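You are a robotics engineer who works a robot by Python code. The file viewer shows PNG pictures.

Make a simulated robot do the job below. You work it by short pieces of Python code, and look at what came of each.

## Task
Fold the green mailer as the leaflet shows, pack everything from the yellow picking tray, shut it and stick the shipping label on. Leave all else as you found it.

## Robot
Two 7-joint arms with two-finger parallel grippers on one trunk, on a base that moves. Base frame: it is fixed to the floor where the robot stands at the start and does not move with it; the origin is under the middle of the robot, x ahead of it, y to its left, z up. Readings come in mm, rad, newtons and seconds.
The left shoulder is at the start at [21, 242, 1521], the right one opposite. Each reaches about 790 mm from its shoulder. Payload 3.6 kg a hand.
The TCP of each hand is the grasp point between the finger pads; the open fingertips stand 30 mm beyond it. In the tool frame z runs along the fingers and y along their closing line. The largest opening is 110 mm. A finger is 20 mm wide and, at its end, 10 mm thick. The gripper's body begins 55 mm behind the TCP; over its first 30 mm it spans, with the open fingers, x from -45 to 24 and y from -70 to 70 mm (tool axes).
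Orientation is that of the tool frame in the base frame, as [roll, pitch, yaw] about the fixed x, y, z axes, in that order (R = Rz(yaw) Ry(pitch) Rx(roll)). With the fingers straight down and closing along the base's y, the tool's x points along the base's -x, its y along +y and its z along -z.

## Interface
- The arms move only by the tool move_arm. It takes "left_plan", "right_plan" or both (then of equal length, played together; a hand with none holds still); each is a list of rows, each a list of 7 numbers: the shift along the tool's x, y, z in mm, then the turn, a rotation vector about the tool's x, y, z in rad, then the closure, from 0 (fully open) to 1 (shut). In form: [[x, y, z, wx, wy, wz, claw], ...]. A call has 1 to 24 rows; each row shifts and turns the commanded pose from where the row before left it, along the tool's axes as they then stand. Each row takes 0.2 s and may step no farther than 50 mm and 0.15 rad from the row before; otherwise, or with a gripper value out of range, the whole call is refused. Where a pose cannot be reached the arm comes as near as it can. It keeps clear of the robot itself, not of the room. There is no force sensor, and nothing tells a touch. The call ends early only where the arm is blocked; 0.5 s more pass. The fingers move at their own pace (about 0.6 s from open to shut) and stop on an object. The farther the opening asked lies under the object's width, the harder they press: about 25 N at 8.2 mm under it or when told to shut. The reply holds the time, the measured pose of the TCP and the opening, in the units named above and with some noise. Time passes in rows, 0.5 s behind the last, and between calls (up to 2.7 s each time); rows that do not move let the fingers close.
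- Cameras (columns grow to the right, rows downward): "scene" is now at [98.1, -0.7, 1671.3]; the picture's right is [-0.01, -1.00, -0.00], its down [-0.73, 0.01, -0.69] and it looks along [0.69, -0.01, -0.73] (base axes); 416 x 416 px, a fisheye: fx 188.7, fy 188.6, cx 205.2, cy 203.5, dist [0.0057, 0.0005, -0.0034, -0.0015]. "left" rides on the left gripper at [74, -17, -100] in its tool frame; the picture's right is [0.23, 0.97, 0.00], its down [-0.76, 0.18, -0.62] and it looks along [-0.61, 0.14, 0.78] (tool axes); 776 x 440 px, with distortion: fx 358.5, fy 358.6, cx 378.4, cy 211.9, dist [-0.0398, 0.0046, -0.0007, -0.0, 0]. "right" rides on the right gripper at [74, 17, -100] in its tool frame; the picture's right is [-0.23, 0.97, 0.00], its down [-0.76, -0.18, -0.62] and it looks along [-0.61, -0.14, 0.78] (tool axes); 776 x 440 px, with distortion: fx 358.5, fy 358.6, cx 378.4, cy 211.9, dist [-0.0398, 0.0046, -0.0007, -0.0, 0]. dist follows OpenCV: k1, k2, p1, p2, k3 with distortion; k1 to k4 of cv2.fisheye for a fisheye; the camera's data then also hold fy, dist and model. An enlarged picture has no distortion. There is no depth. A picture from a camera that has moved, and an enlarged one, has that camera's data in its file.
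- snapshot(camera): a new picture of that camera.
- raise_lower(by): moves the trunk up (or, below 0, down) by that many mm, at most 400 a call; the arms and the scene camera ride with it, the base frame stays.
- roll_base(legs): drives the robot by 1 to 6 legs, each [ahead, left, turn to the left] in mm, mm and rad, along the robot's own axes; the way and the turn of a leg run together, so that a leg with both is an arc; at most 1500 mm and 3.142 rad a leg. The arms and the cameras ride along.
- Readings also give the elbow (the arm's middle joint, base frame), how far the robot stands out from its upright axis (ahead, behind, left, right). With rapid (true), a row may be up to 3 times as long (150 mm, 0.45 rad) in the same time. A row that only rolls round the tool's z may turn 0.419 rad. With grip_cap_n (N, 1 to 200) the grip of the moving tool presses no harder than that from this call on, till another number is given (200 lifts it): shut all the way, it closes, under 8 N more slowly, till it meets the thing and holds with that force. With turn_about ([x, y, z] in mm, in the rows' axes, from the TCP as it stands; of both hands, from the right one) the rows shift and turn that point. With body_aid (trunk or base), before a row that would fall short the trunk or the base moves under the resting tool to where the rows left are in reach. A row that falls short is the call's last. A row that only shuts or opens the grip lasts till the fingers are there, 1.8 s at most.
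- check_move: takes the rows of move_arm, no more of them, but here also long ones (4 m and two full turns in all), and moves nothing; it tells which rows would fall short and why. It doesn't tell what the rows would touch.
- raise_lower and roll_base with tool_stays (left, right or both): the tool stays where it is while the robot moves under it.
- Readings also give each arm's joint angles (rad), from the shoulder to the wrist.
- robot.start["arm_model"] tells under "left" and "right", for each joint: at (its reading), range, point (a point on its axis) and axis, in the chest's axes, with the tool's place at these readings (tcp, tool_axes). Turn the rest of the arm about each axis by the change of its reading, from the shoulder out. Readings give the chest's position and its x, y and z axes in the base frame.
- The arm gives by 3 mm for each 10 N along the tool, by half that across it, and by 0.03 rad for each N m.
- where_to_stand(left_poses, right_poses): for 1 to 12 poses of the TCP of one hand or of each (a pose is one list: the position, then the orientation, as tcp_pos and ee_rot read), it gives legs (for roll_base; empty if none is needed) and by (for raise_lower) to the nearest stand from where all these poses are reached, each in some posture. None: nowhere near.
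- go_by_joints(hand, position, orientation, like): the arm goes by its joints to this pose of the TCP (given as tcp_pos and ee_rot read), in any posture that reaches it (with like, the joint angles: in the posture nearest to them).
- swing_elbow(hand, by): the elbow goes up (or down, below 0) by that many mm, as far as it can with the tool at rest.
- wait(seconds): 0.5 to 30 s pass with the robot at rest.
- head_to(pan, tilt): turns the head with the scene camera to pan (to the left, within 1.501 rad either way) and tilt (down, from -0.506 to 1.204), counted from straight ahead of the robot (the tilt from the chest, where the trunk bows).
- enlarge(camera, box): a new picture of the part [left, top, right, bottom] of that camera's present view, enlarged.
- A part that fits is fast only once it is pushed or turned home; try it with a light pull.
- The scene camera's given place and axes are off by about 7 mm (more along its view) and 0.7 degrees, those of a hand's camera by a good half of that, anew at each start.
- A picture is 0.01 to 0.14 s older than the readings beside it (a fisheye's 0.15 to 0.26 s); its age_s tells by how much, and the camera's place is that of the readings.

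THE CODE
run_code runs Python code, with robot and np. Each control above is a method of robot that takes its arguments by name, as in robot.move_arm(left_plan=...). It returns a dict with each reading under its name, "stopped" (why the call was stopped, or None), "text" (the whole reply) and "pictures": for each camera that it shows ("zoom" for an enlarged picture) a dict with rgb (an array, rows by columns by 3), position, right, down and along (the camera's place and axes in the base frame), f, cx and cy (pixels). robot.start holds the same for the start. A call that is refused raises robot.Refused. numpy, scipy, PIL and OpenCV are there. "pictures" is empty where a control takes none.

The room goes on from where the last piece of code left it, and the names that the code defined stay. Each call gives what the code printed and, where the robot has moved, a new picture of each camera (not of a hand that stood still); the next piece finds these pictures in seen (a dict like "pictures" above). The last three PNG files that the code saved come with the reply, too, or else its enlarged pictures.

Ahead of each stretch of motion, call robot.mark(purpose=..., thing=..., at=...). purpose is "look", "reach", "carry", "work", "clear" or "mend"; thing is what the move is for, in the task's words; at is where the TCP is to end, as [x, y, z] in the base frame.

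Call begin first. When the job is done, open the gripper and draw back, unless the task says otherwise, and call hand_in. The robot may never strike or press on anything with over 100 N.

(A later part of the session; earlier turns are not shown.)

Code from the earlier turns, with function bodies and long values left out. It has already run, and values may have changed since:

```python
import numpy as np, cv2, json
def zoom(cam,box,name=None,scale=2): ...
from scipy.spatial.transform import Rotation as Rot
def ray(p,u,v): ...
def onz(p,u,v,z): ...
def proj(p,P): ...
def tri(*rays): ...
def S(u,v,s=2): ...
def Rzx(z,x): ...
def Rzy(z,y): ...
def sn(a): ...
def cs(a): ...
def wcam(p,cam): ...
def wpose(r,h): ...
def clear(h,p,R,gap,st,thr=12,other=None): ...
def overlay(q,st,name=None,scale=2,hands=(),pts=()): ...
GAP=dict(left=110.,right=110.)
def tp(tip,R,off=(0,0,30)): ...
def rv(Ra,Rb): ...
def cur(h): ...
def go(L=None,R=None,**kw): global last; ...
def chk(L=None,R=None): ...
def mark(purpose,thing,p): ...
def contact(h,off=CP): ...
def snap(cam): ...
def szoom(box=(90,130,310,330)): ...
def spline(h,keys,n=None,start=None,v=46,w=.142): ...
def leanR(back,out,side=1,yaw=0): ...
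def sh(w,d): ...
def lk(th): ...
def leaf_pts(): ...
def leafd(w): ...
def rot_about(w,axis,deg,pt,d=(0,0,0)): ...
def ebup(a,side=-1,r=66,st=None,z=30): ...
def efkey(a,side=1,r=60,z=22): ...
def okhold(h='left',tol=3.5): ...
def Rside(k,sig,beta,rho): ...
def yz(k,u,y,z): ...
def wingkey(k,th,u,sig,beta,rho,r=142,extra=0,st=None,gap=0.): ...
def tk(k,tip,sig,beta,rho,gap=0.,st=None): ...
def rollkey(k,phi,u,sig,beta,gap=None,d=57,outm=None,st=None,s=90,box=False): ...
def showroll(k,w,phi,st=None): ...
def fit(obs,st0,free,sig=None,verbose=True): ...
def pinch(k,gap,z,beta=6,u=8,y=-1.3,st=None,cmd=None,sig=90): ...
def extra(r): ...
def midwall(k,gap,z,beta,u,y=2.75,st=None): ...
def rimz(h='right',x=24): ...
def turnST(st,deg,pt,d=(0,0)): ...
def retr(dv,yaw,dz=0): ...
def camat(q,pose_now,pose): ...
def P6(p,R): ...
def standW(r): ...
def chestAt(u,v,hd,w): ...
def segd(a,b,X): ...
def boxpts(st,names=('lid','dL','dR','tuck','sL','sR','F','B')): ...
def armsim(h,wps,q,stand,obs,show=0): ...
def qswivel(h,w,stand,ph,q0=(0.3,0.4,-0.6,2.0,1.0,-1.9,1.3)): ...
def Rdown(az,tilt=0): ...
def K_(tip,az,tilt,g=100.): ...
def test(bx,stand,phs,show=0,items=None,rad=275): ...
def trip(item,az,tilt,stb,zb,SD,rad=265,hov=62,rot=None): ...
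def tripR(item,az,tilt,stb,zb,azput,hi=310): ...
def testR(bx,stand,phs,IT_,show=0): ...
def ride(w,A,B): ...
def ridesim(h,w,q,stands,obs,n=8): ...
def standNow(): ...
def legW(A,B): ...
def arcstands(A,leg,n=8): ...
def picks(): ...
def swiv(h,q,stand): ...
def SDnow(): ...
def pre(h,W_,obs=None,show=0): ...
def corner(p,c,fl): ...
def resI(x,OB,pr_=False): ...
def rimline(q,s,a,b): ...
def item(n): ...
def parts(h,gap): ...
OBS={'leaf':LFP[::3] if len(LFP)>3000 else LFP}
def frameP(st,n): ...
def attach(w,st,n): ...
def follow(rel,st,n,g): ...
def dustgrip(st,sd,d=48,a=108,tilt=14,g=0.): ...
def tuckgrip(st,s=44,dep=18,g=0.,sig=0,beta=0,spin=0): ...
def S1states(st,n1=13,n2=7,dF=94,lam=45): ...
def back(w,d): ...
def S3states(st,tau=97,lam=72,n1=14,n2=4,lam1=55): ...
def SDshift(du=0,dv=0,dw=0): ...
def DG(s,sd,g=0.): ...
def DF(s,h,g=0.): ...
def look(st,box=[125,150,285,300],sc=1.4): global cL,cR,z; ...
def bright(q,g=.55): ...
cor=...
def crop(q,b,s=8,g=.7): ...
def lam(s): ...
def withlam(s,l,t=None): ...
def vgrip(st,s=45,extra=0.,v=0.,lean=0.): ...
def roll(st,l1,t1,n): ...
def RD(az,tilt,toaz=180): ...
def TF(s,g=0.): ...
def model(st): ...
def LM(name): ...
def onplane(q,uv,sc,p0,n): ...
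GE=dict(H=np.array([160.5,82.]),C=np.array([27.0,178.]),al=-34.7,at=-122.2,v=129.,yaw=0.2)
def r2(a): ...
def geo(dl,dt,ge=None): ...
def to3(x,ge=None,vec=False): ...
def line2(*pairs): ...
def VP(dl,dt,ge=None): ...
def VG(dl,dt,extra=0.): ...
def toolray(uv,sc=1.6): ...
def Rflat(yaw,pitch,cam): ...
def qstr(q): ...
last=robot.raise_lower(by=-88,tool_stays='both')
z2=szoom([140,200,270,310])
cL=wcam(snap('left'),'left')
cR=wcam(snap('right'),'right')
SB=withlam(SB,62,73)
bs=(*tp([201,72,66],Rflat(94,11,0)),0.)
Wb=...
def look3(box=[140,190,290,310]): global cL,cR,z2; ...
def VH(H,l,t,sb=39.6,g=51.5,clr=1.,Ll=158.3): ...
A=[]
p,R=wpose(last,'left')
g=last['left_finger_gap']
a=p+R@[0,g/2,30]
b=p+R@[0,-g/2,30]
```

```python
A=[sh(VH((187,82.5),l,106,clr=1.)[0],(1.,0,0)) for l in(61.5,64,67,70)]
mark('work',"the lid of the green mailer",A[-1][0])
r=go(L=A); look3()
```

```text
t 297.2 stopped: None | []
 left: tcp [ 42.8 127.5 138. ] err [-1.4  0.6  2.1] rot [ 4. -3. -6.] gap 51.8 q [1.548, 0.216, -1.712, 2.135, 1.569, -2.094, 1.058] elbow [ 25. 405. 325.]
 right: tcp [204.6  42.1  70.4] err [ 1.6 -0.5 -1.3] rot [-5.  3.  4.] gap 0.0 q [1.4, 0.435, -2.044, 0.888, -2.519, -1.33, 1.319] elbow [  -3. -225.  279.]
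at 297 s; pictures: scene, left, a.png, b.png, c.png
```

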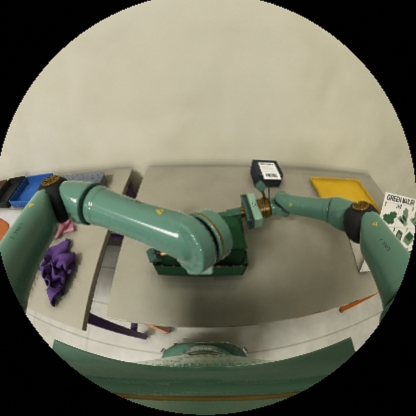

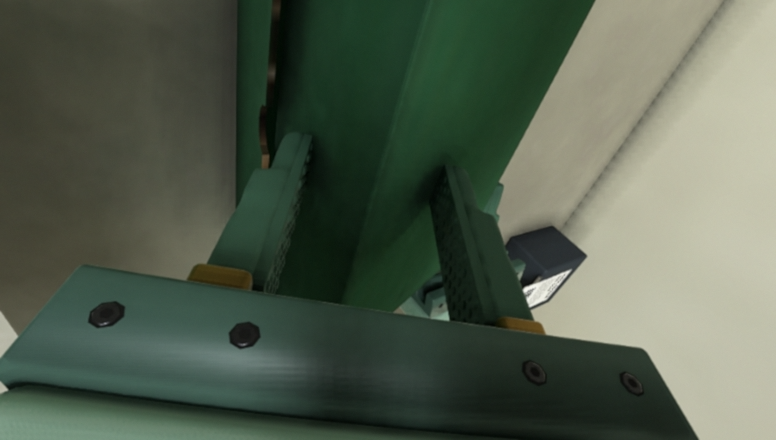

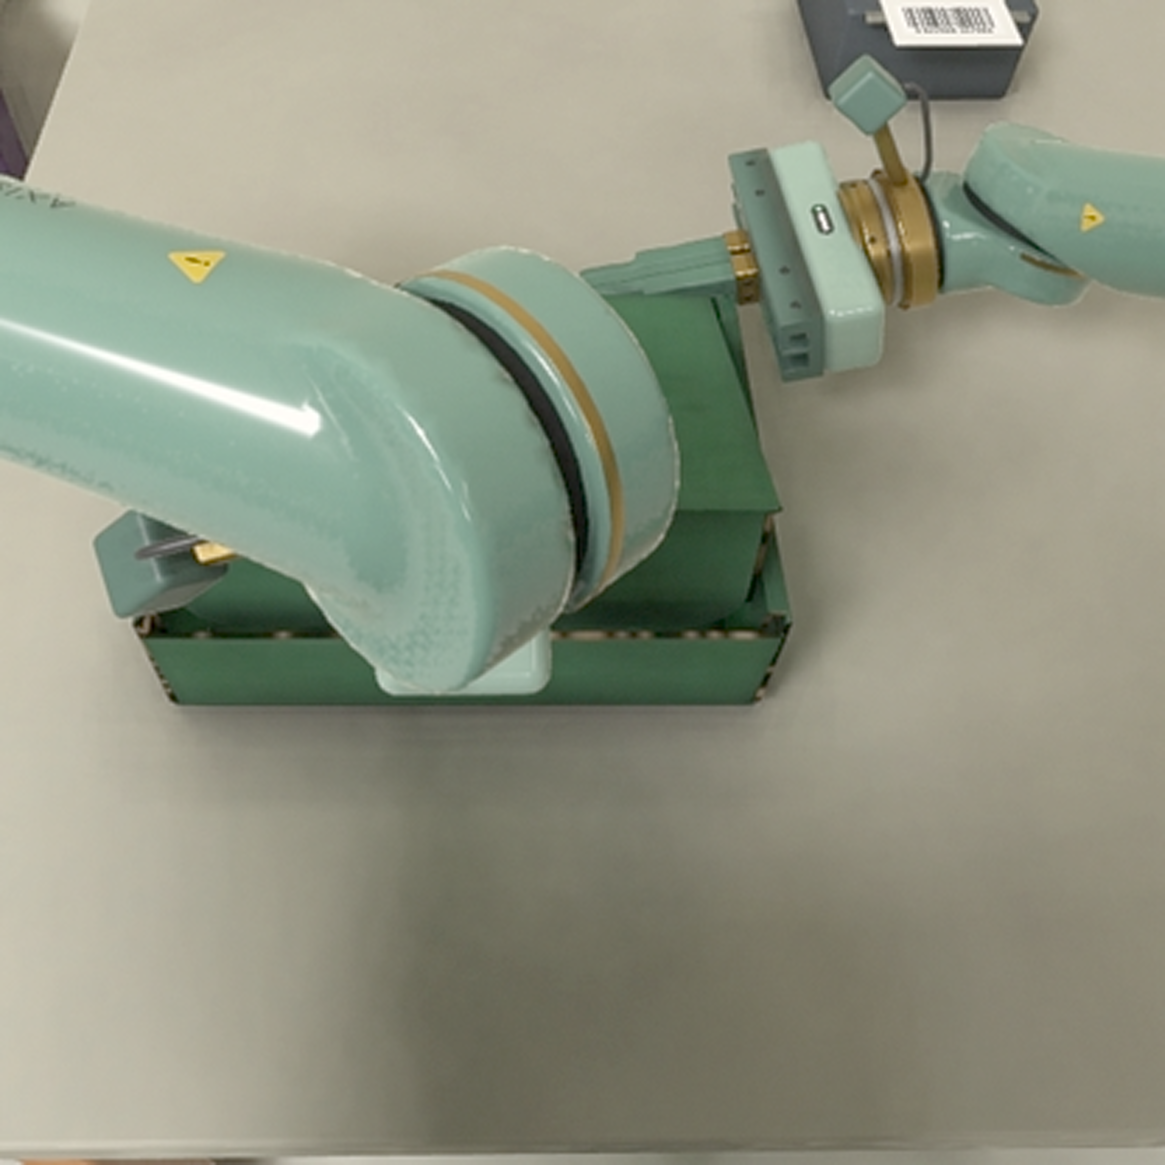

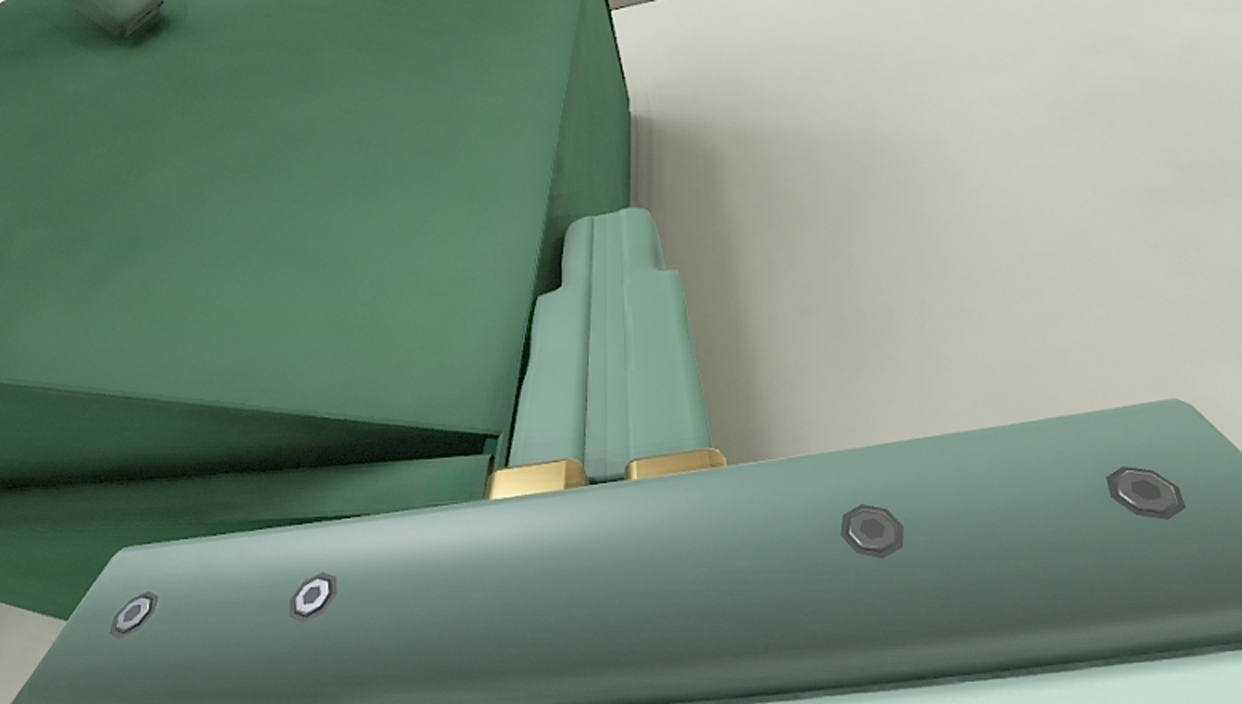

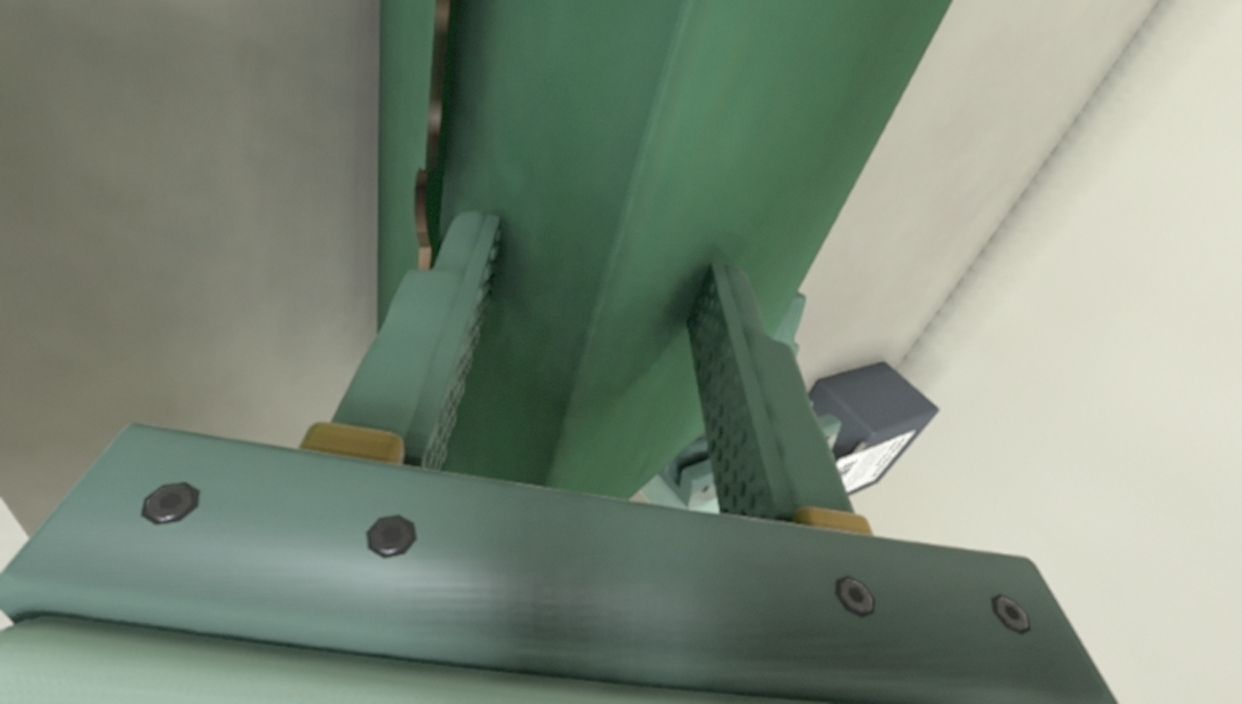

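```python
H2=np.array([187.5,82.5]); p,R=wpose(last,'left'); a0=(p+R@[0,51.8/2,30])[[0,2]]; print(a0)
def PRS(a,g,ch):
    y=np.array([cs(ch),sn(ch)]); R=Rzy(to3([y[1],-y[0]],vec=True),to3(y,vec=True)); return (*tp(to3(a-y*g/2),R),float(g))
A=[]
for dl,g,ch in((1.8,57,27),(3.4,63,25.5),(5.2,69,24),(7.2,76,23),(9.5,83,22),(13,83,22),(17,83,22),(20.3,83,22)):
    a=H2+r2(dl)@(a0-H2)+[0.6,-1.0]; w=PRS(a,g,ch); A.append(w); print(a.round(1),'front pad edge',(w[0]+w[1]@[0,-g/2,30]).round(1))
mark('work',"the lid of the green mailer",A[-1][0])
r=go(L=A); print(contact('left',(0,last['left_finger_gap']/2,30))); look3()
```

```text
[ 80.1 124.6]
[ 79.5 120.2] front pad edge [ 28.7 126.7  94.4]
[ 78.4 117.2] front pad edge [ 21.6 126.6  90.1]
[ 77.3 113.7] front pad edge [ 14.3 126.6  85.7]
[ 76.3 109.8] front pad edge [  6.3 126.5  80.1]
[ 75.2 105.3] front pad edge [ -1.7 126.4  74.2]
[74.  98.4] front pad edge [ -3.  126.4  67.3]
[73.1 90.4] front pad edge [ -3.9 126.4  59.3]
[72.8 83.8] front pad edge [ -4.2 126.4  52.7]
t 299.1 stopped: None | []
 left: tcp [ 21.4 127.   95.8] err [-1.6  0.4 -0.2] rot [  4. -10.  -5.] gap 83.5 q [1.457, 0.22, -1.737, 2.101, 1.541, -2.019, 1.007] elbow [ 14. 405. 299.]
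 right: tcp [203.3  42.3  69.2] err [ 0.3 -0.3 -2.5] rot [-5.  3.  4.] gap 0.0 q [1.4, 0.435, -2.044, 0.892, -2.52, -1.328, 1.316] elbow [  -3. -225.  279.]
[ 71.5 127.3  84.1]
at 299 s; pictures: scene, left, a.png, b.png, c.png
```

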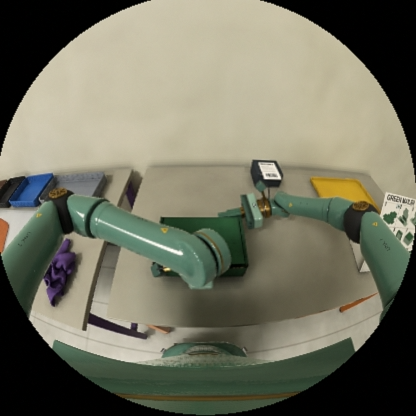

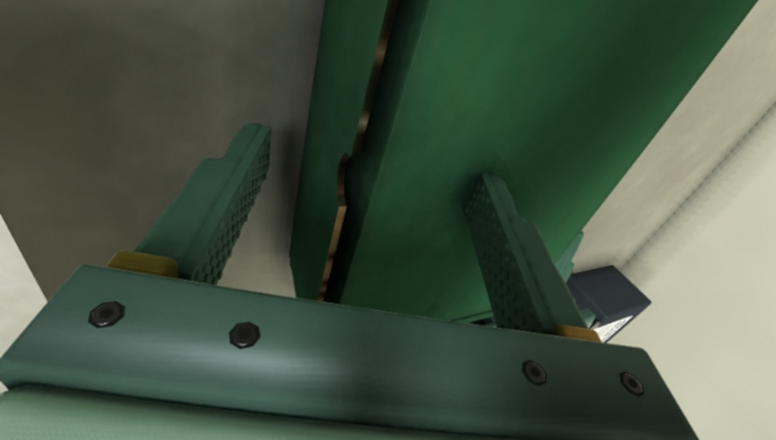

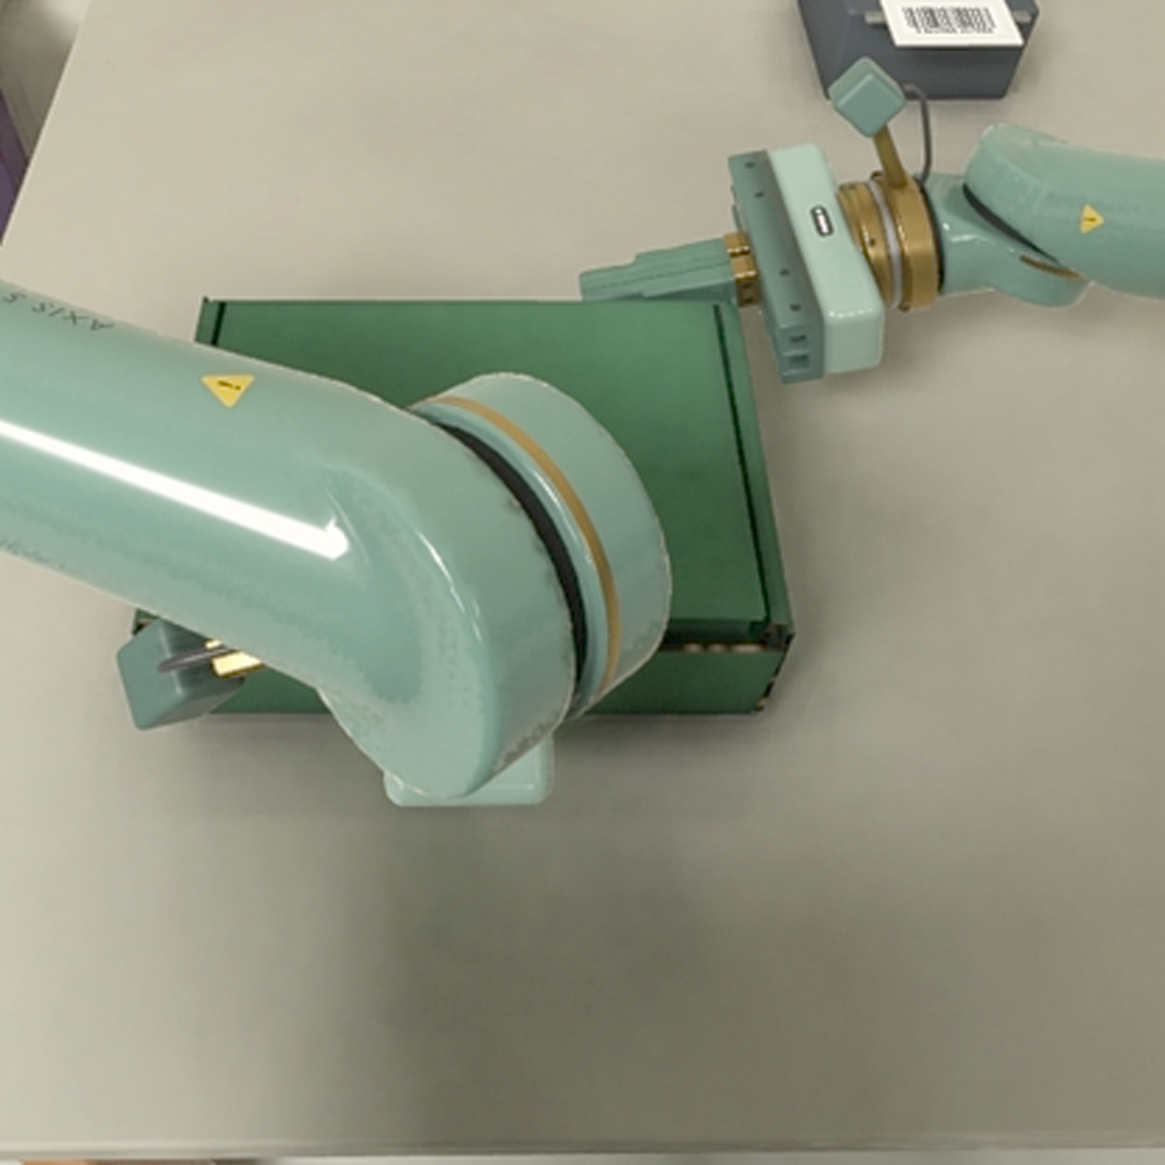

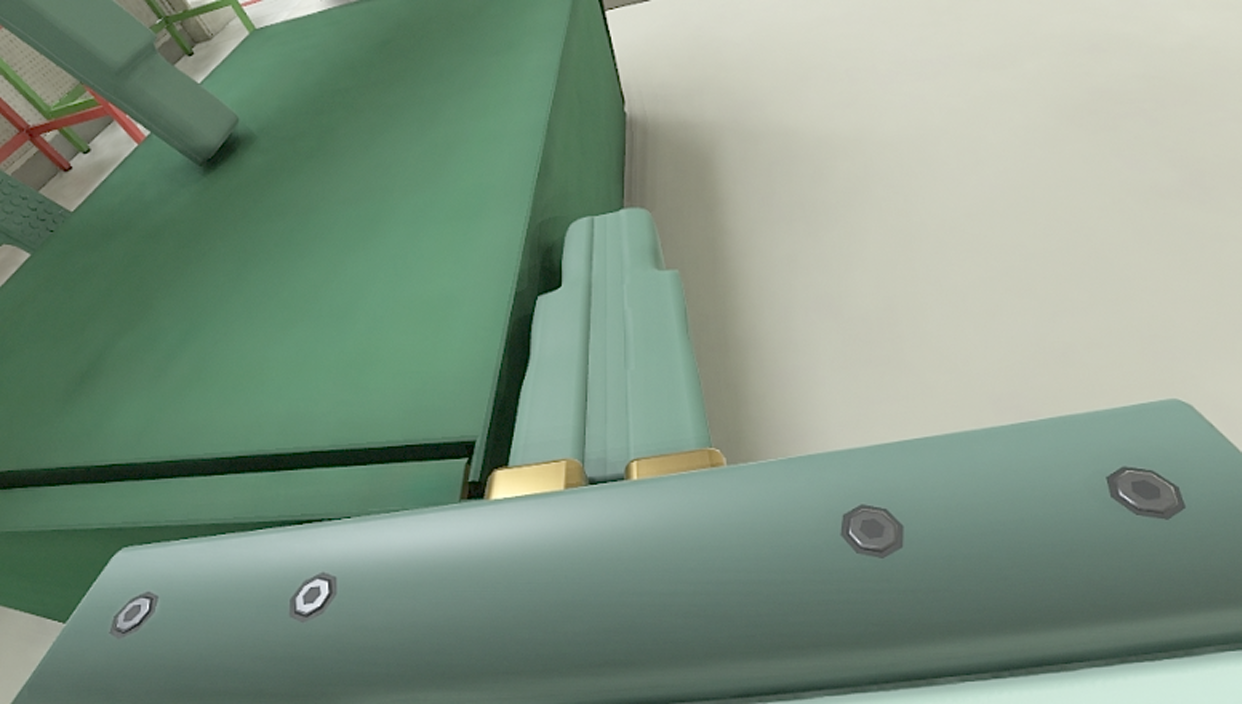

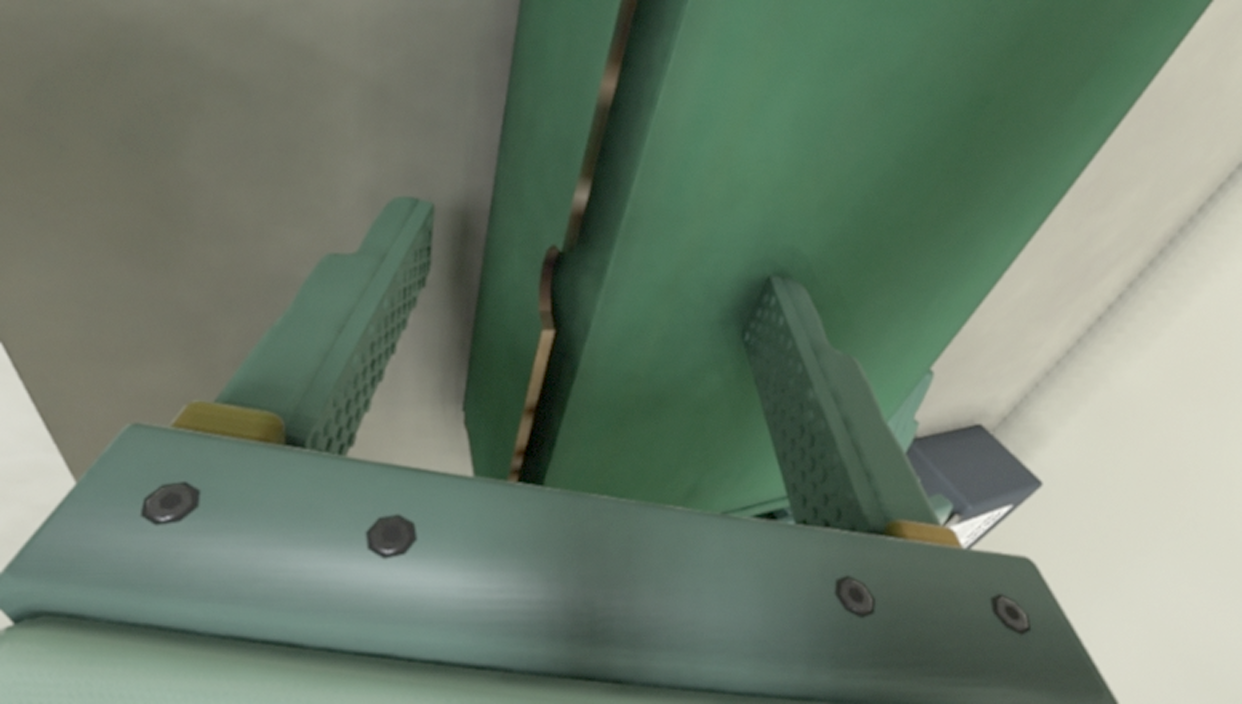

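```python
print('front top',onz(z2,*S(720,649,2.8),81).round(1),'base',onz(z2,*S(720,713,2.8),0).round(1),'crease',onz(z2,*S(720,619,2.8),84).round(1),'hinge',onz(z2,*S(500,300,2.8),84).round(1))
SC=dict(SB,u=109.5,v=128.,yaw=0.,B=95.,F=83.,dL=89,dR=89); SC=withlam(SC,90,84)
DISP=np.array([[u,v,w] for u in np.linspace(422,520,8) for v in np.linspace(-228,-102,10) for w in np.linspace(0,75,7)])
pk=(*tp([406,-163,76],Rflat(0,8,-1)),26.); hv=back(pk,56)
c=cur('right'); k1=sh(back(c,62),(12,0,8))
def slerp(a,b,t): return a[1]@Rot.from_rotvec(rv(a[1],b[1])*t).as_matrix()
k1=(k1[0],slerp(c,hv,.06),3.)
Wp=spline('right',[k1,(np.array([275,-85,104.]),slerp(c,hv,.5),14.),hv]); pre('right',Wp,{'leaf':OBS['leaf'],'disp':DISP},3)
for w in Wp: print(w[0].round(),clear('right',*w,SC,thr=30,other=('left',*cur('left'))))
chk(R=Wp+[pk])
```

```text
front top [14.4 32.3 81. ] base [21.8 20.2  0. ] crease [24.9 31.3 84. ] hinge [183.9 113.9  84. ]
0 [213.   1.  86.] [1.4, 0.51, -2.02, 0.88, -2.47, -1.41, 1.38] el [ -10. -248.  282.] {'lim': 40, 'reach': 36}
3 [237. -45.  98.] [1.32, 0.59, -1.93, 0.85, -2.29, -1.44, 1.51] el [ -27. -269.  267.] {'reach': 32}
6 [256. -65. 102.] [1.24, 0.66, -1.84, 0.95, -2.12, -1.28, 1.51] el [ -44. -287.  255.] {'reach': 43}
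9 [273. -83. 104.] [1.16, 0.72, -1.73, 1.1, -1.92, -1.07, 1.42] el [ -62. -302.  246.] {}
12 [ 289. -107.  103.] [1.07, 0.77, -1.59, 1.24, -1.65, -0.88, 1.24] el [ -80. -314.  236.] {}
15 [ 304. -131.   98.] [0.98, 0.78, -1.41, 1.35, -1.24, -0.73, 0.94] el [ -94. -318.  223.] {}
18 [ 317. -155.   91.] [0.94, 0.76, -1.29, 1.42, -0.67, -0.75, 0.61] el [ -96. -315.  217.] {}
19 [ 321. -163.   88.] [0.95, 0.76, -1.27, 1.43, -0.48, -0.79, 0.54] el [ -93. -312.  218.] {}
20 rows {} swivel 81 [ 0.9  0.8 -1.3  1.4 -0.5 -0.8  0.5]
[213.   1.  86.] fin-/sR:3 fin-/rR:7 tip-/sR:8 fin-/B:9 fin-/eBR:10 fin-/iR:12 tip-/rR:12 tip-/B:13 tip-/eBR:14 tip-/lid:15 tip-/iR:15 fin-/lid:15 fin-/dR:16 tip-/dR:16 tip+/sR:20 fin+/sR:20 tip+/rR:24 fin+/rR:24 tip+/B:25 tip+/eBR:26 fin+/B:26 fin+/eBR:26 tip+/lid:26 tip+/iR:27 tip+/dR:28 fin+/iR:28 fin+/lid:29
[222. -22.  92.] tip-/sR:16 tip-/rR:20 tip-/B:23 tip-/eBR:23 tip-/iR:23 tip-/lid:24 tip-/dR:25 fin-/sR:27 fin-/rR:29 tip+/sR:30
[229. -35.  95.] tip-/sR:26
[237. -45.  98.] 
[243. -53. 100.] 
[250. -59. 101.] neck/TABLE:30
[256. -65. 102.] neck/TABLE:24
[262. -70. 103.] neck/TABLE:20 body/TABLE:26
[268. -76. 104.] neck/TABLE:16 body/TABLE:21
[273. -83. 104.] neck/TABLE:15 body/TABLE:17
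[279. -91. 104.] body/TABLE:14 neck/TABLE:15
[284. -99. 103.] body/TABLE:12 neck/TABLE:16
[ 289. -107.  103.] body/TABLE:11 neck/TABLE:18
[ 294. -115.  102.] body/TABLE:12 neck/TABLE:22
[ 299. -123.  100.] body/TABLE:13 neck/TABLE:27
[ 304. -131.   98.] body/TABLE:15
[ 309. -139.   96.] body/TABLE:19
[ 313. -147.   94.] body/TABLE:22
[ 317. -155.   91.] body/TABLE:24
[ 321. -163.   88.] body/TABLE:26
21 rows: every row is in reach
at 299 s; pictures: scene
```

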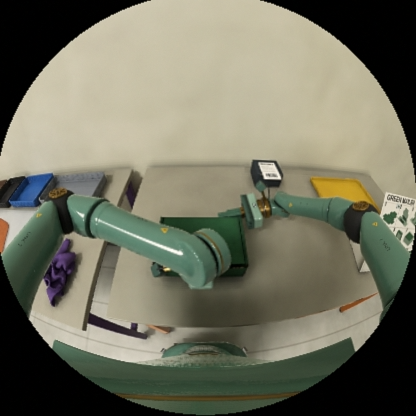

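```python
def Rroll(yaw,pitch,rho):
    z=np.array([cs(yaw)*cs(pitch),sn(yaw)*cs(pitch),-sn(pitch)]); l=np.array([-sn(yaw),cs(yaw),0]); up=np.cross(z,l)
    return Rzx(z,up*cs(rho)-l*sn(rho))
keys=[(k1[0],Rroll(88,11,4),3.),(np.array([252,-58,98.]),Rroll(68,11,24),9.),(np.array([285,-92,102.]),Rroll(46,11,46),15.),(np.array([308,-128,98.]),Rroll(22,10,69),21.),hv]
Wp=spline('right',keys); pre('right',Wp,{'leaf':OBS['leaf'],'disp':DISP})
print([clear('right',*w,SC,thr=25) for w in Wp[2:]])
cl=cur('left'); WL=[sh(cl,(0,0,-2)),sh(cl,(0,0,-4))]
mark('reach',"the shipping label",hv[0])
r=go(L=WL,R=Wp); print(contact('left',(0,last['left_finger_gap']/2,30)))
look3([140,140,310,310])
```

```text
21 rows {} swivel 77 [ 0.9  0.7 -1.2  1.4 -0.5 -0.8  0.5]
['', '', '', '', '', '', '', '', '', '', '', '', '', '', '', '', '', '', '']
t 303.9 stopped: None | []
 left: tcp [ 24.2 125.8  91.4] err [ 1.1 -0.9 -0.6] rot [ 3. -2. -3.] gap 83.1 q [1.445, 0.222, -1.737, 2.087, 1.531, -2.009, 0.99] elbow [ 14. 406. 296.]
 right: tcp [ 318.  -163.1   87.1] err [-2.9 -0.1 -0.9] rot [1. 7. 2.] gap 25.3 q [0.916, 0.754, -1.223, 1.436, -0.478, -0.78, 0.503] elbow [-100. -308.  214.]
[ 74.  126.1  79.2]
at 304 s; pictures: scene, right, left, a.png, b.png, c.png
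```

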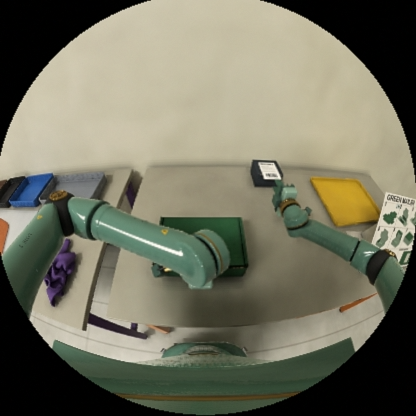

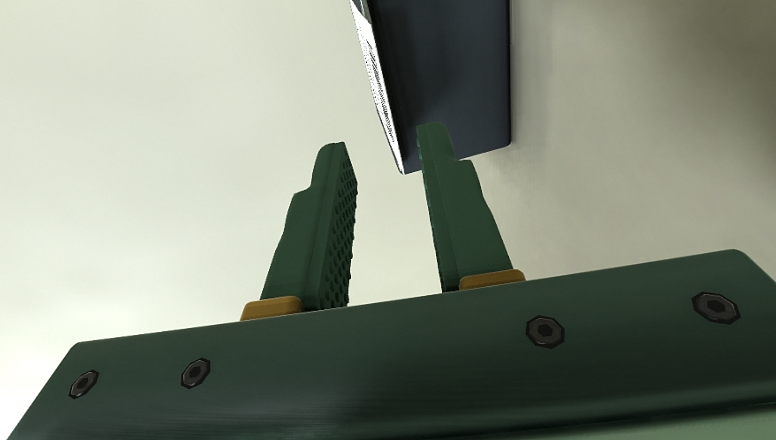

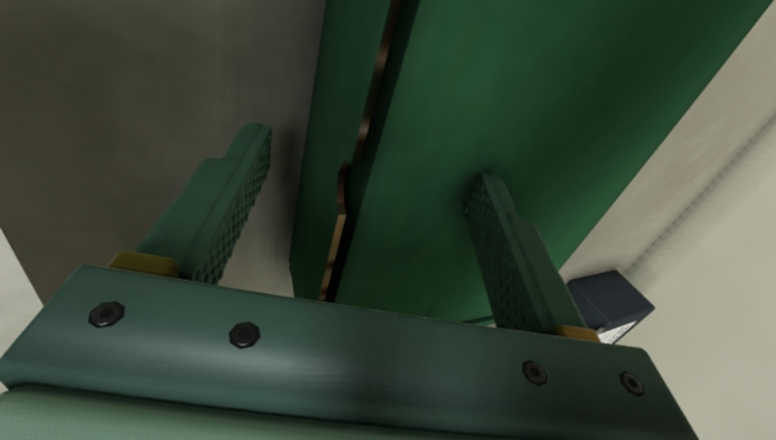

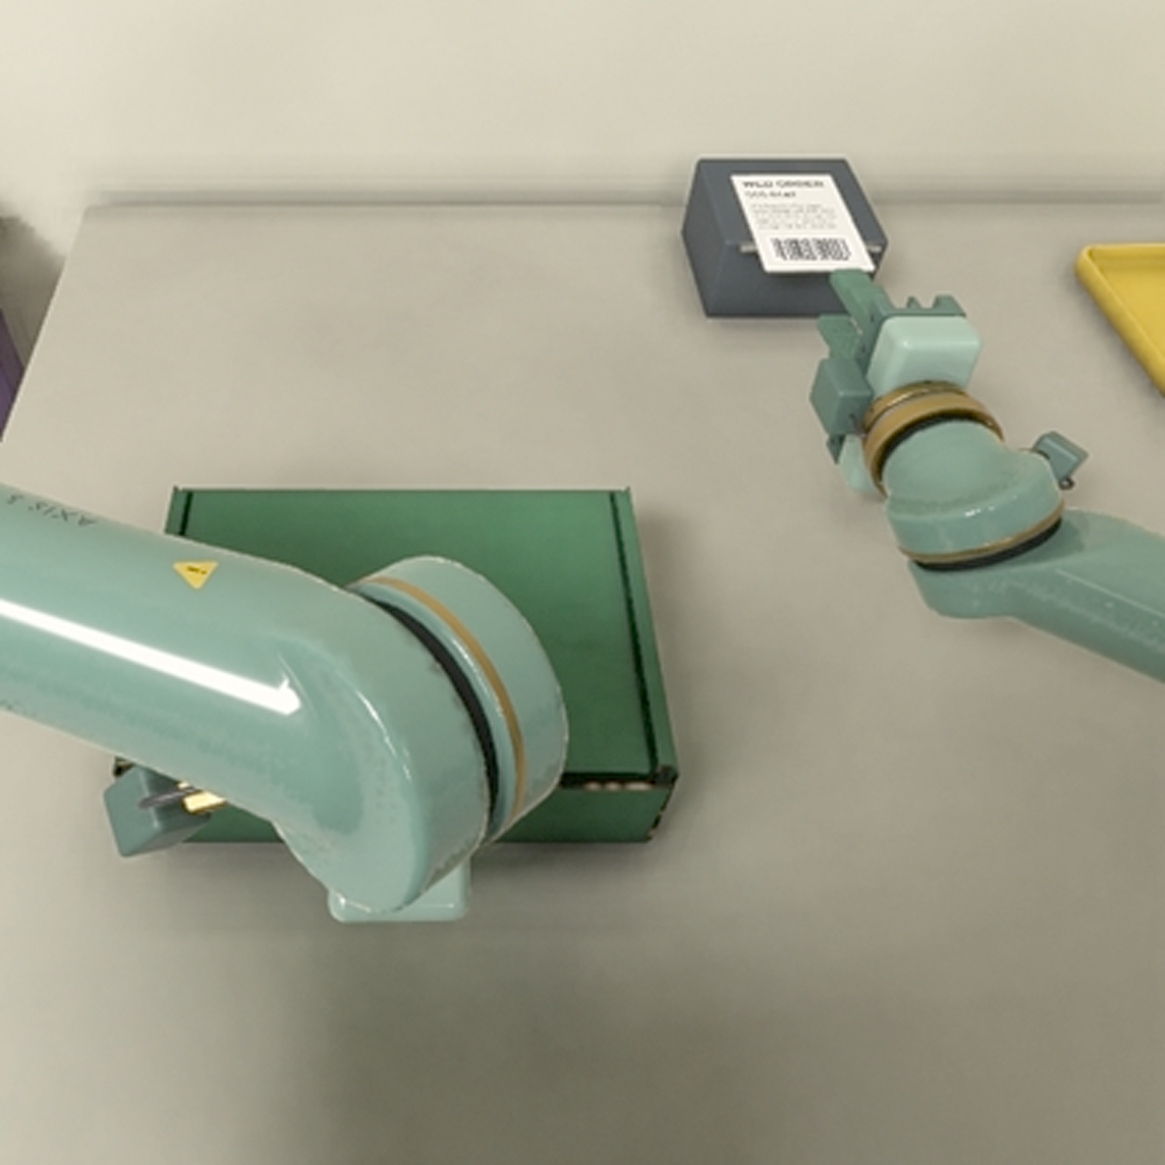

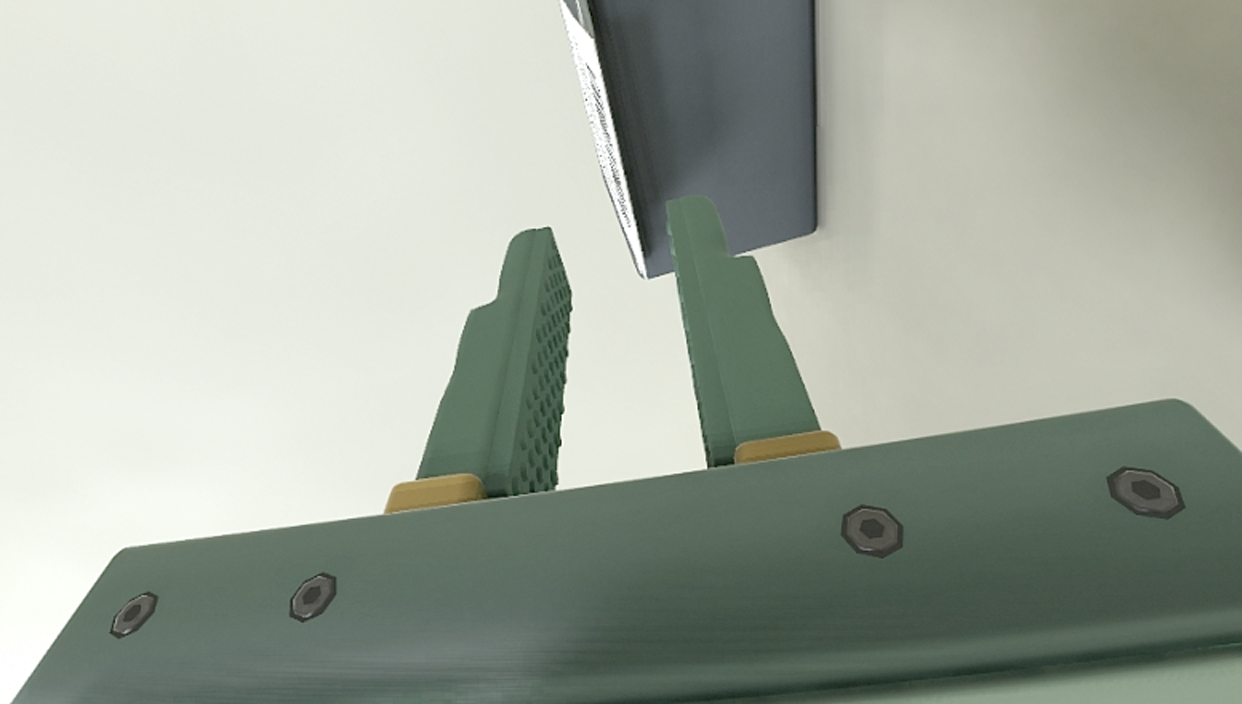

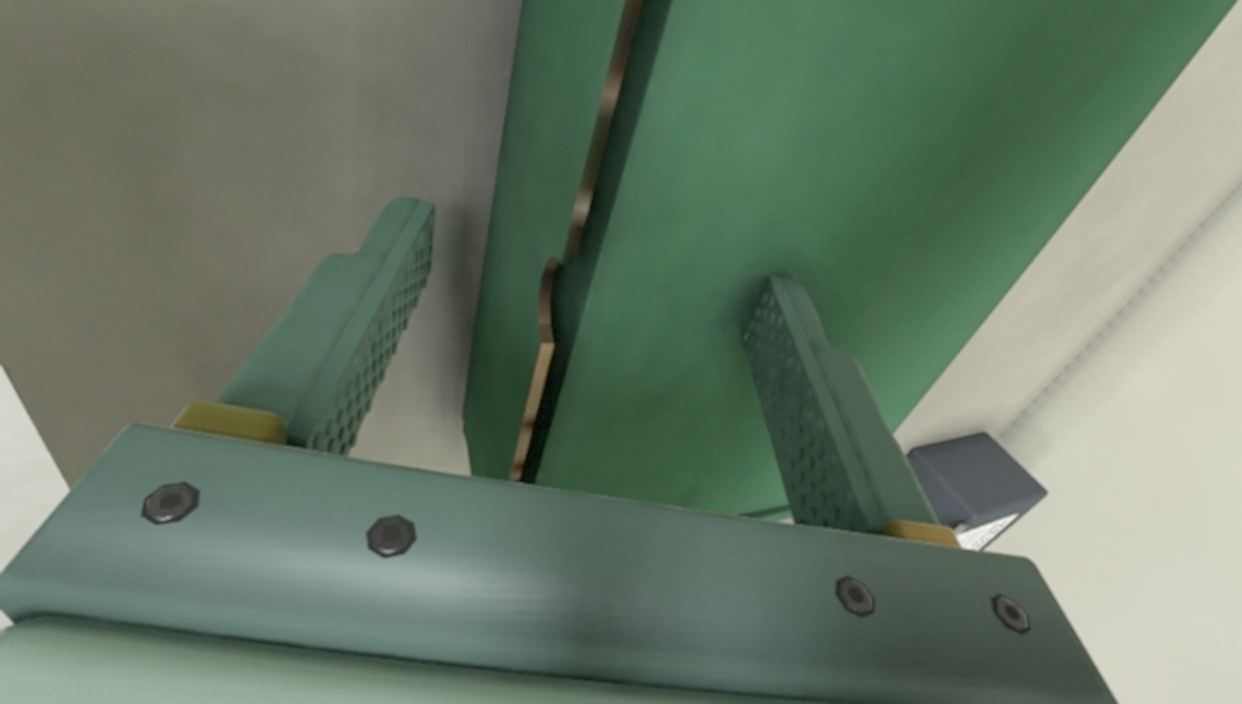

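```python
zs=szoom([240,148,296,198]); overlay(zs,None,'a.png',2.6)
zr=wcam(zoom('right',[300,0,540,200]),'right'); overlay(bright(zr,.8),None,'b.png',1.7)
```

```text
at 304 s; pictures: a.png, b.png
```

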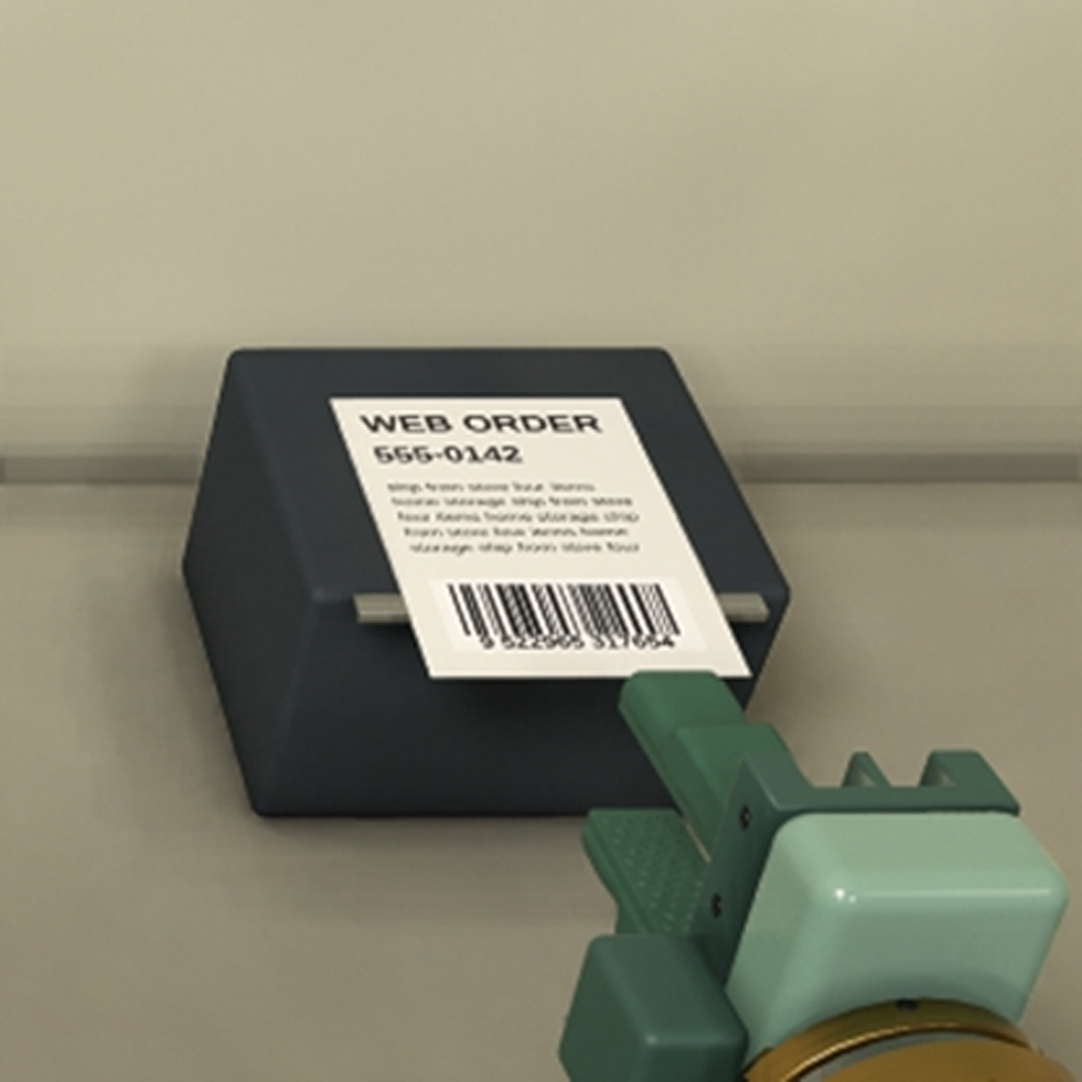

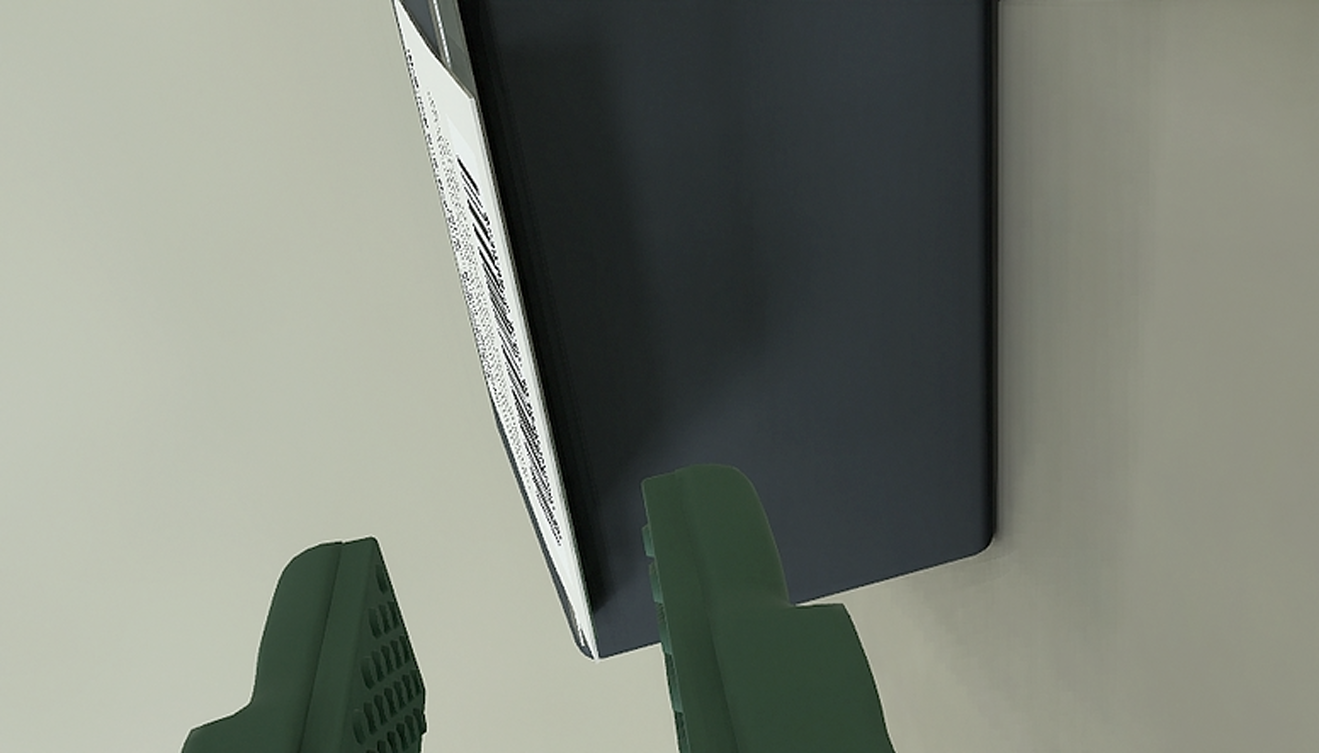

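```python
cor['zs']=(zs,2.6,dict(BL=(331,398),BR=(619,398),FR=(751,677),FL=(430,677)))
cor['zr']=(zr,1.7,dict(FR=(473,97),FL=(597,659),BR=(396,0),BL=(490,390)))
for use in (('zs','zr'),('zdC','zr'),('zs','zdC','zr','zz')):
    print(use)
    for c_ in('FL','FR','BR','BL'):
        X,e=tri(*[ray(cor[k][0],*S(*cor[k][2][c_],cor[k][1])) for k in use if c_ in cor[k][2]]); print('  ',c_,X.round(1),np.round(e,1))
for q,sc,D in (cor['zs'],cor['zdC'],cor['zz']): print({k:onz(q,*S(*uv,sc),75.5).round(1).tolist() for k,uv in D.items()})
print('bar',onz(zs,*S(358,611,2.6),75).round(1),onz(zs,*S(358,594,2.6),75).round(1),'base',onz(zs,*S(262,816,2.6),0).round(1),onz(zr,*S(997,0,1.7),0).round(1),onz(zr,*S(996,540,1.7),0).round(1))
p,R=wpose(last,'right'); g=last['right_finger_gap']
print(proj(zs,p+R@[0,g/2,30])*2.6,proj(zs,p+R@[0,-g/2-10,30])*2.6)
```

```text
('zs', 'zr')
   FL [ 388.2 -125.1   74. ] [0.1 0.1]
   FR [ 386.8 -200.8   74.2] [0.6 0.6]
   BR [ 500.4 -199.7   75.8] [1.7 1.7]
   BL [ 501.9 -125.1   75.7] [0.7 0.7]
('zdC', 'zr')
   FL [ 387.7 -125.7   74.3] [0.2 0.2]
   FR [ 386.9 -200.8   74.3] [0.7 0.7]
   BR [ 497.9 -199.8   75.9] [1.7 1.7]
   BL [ 500.5 -125.6   75.7] [0.6 0.6]
('zs', 'zdC', 'zr', 'zz')
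   FL [ 387.6 -125.5   74.1] [0.6 0.5 0.1 0.7]
   FR [ 386.6 -201.2   74.6] [0.2 0.4 1.1 0.9]
   BR [ 500.5 -200.9   76.5] [0.5 0.9 3.1 2.4]
   BL [ 502.  -125.5   75.8] [0.4 0.7 1.  0.5]
{'BL': [503.1, -125.8, 75.5], 'BR': [502.9, -202.0, 75.5], 'FR': [385.8, -200.6, 75.5], 'FL': [386.1, -124.2, 75.5]}
{'FR': [386.0, -200.8, 75.5], 'FL': [386.2, -125.4, 75.5], 'BL': [502.2, -126.2, 75.5], 'BR': [501.5, -202.1, 75.5]}
{'BL': [503.3, -125.9, 75.5], 'BR': [504.5, -204.3, 75.5], 'FR': [385.8, -201.7, 75.5], 'FL': [384.9, -124.8, 75.5]}
bar [ 412.3 -113.    75. ] [ 419.1 -114.5   75. ] base [ 422.9 -106.9    0. ] [ 421.5 -187.5    0. ] [ 422.2 -104.8    0. ]
[[634.1 804.3]] [[673.2 669.7]]
at 304 s; pictures: none, as the robot has not moved
```

```python
pk=(*tp([406.3,-163.2,73.8],Rflat(0,5,-1)),13.); print(clear('right',*pk,SC,thr=30))
BRt=np.array([1.0,0,0.9]); a=sh((*tp([380,-163.2,76],Rflat(0,6,-1)),18.),BRt)
pre('right',[a,pk],{'disp':DISP})
mark('reach',"the shipping label",pk[0])
r=go(R=[a,sh(pk,BRt)]); print(contact('right',(0,0,30)))
zr=wcam(zoom('right',[280,0,520,260]),'right'); overlay(bright(zr,.8),None,'b.png',1.7)
```

```text
body/TABLE:11
2 rows {'hand/disp': (16, 1)} swivel 75 [ 1.   0.6 -1.2  1.  -0.8 -0.6  0.7]
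t 304.8 stopped: None | []
 left: tcp [ 24.4 125.8  91.4] err [ 1.3 -0.8 -0.6] rot [ 3. -2. -3.] gap 83.1 q [1.445, 0.222, -1.737, 2.087, 1.529, -2.009, 0.99] elbow [ 14. 406. 296.]
 right: tcp [ 376.5 -163.3   73.8] err [-0.9 -0.1 -3.5] rot [3. 4. 3.] gap 12.6 q [0.993, 0.562, -1.225, 1.042, -0.799, -0.616, 0.731] elbow [ -63. -262.  205.]
[ 406.4 -163.2   71.1]
at 305 s; pictures: scene, right, b.png
```

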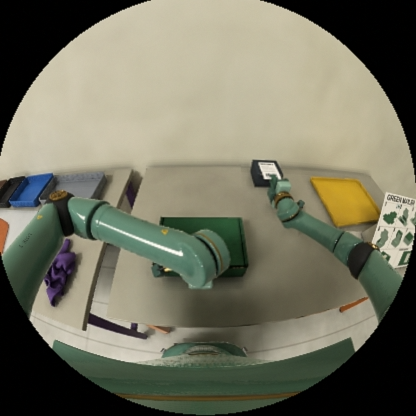

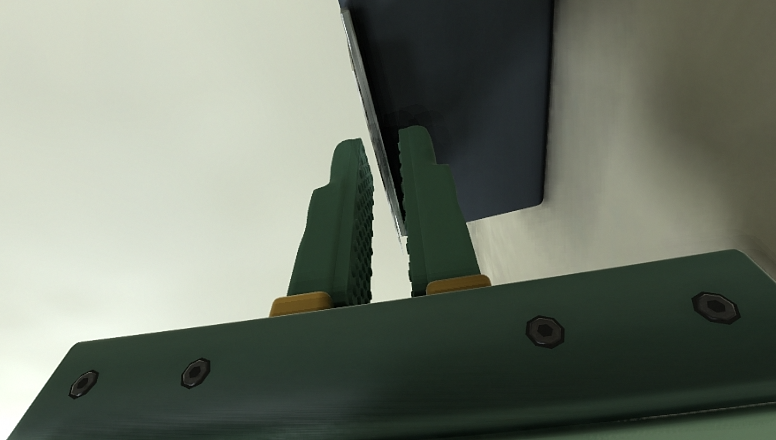

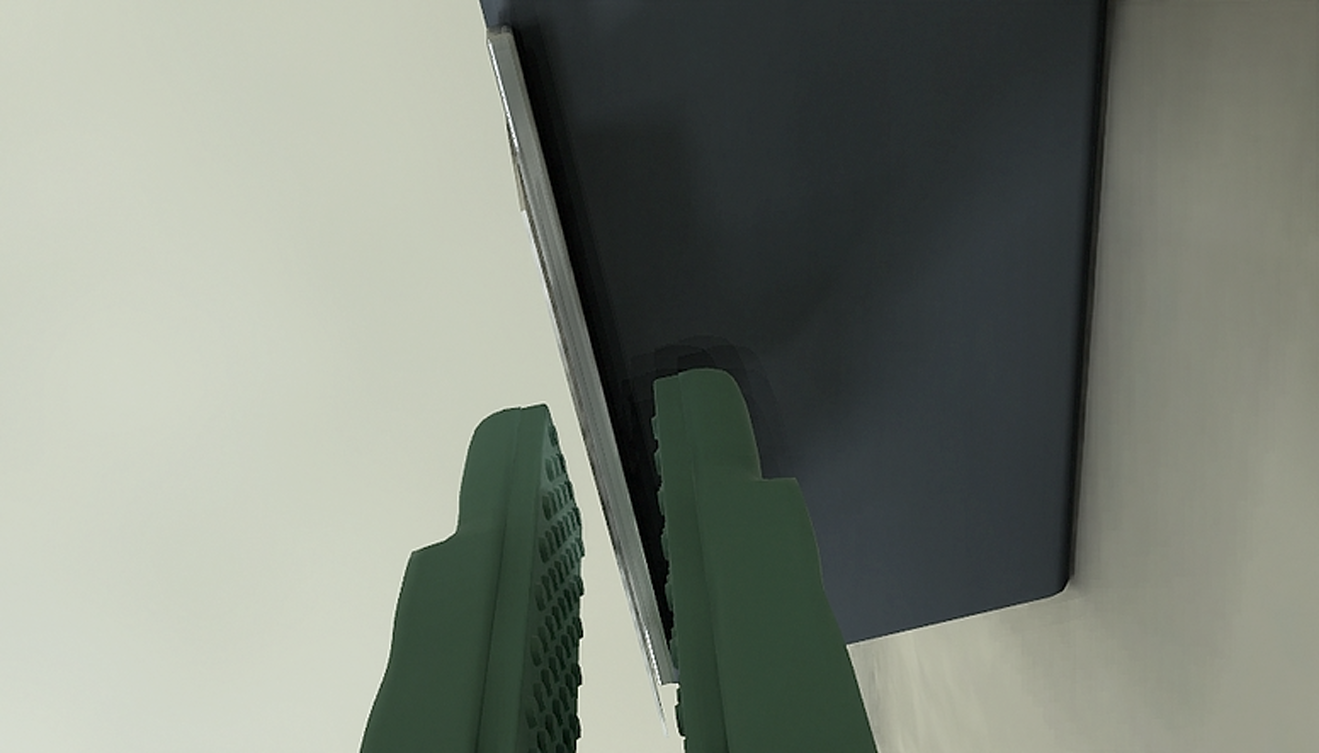

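```python
c=sh(cur('right'),(0,0,3.8))
r=go(R=[c,(c[0],c[1],0.)],grip_cap_n=30); print(contact('right',(0,0,30)))
zr=wcam(zoom('right',[280,0,520,260]),'right'); overlay(bright(zr,.8),None,'b.png',1.7)
zs=szoom([240,148,296,198]); overlay(zs,None,'a.png',2.6)
```

```text
t 305.4 stopped: None | []
 left: tcp [ 24.2 125.8  91.4] err [ 1.1 -0.9 -0.6] rot [ 3. -2. -3.] gap 83.1 q [1.445, 0.222, -1.737, 2.087, 1.531, -2.009, 0.99] elbow [ 14. 406. 296.]
 right: tcp [ 375.3 -163.    79.2] err [-2.1  0.2 -1.9] rot [2. 7. 4.] gap 0.1 q [0.998, 0.572, -1.225, 1.065, -0.766, -0.618, 0.7] elbow [ -61. -262.  210.]
[ 405.1 -162.9   76.4]
at 305 s; pictures: scene, right, b.png, a.png
```

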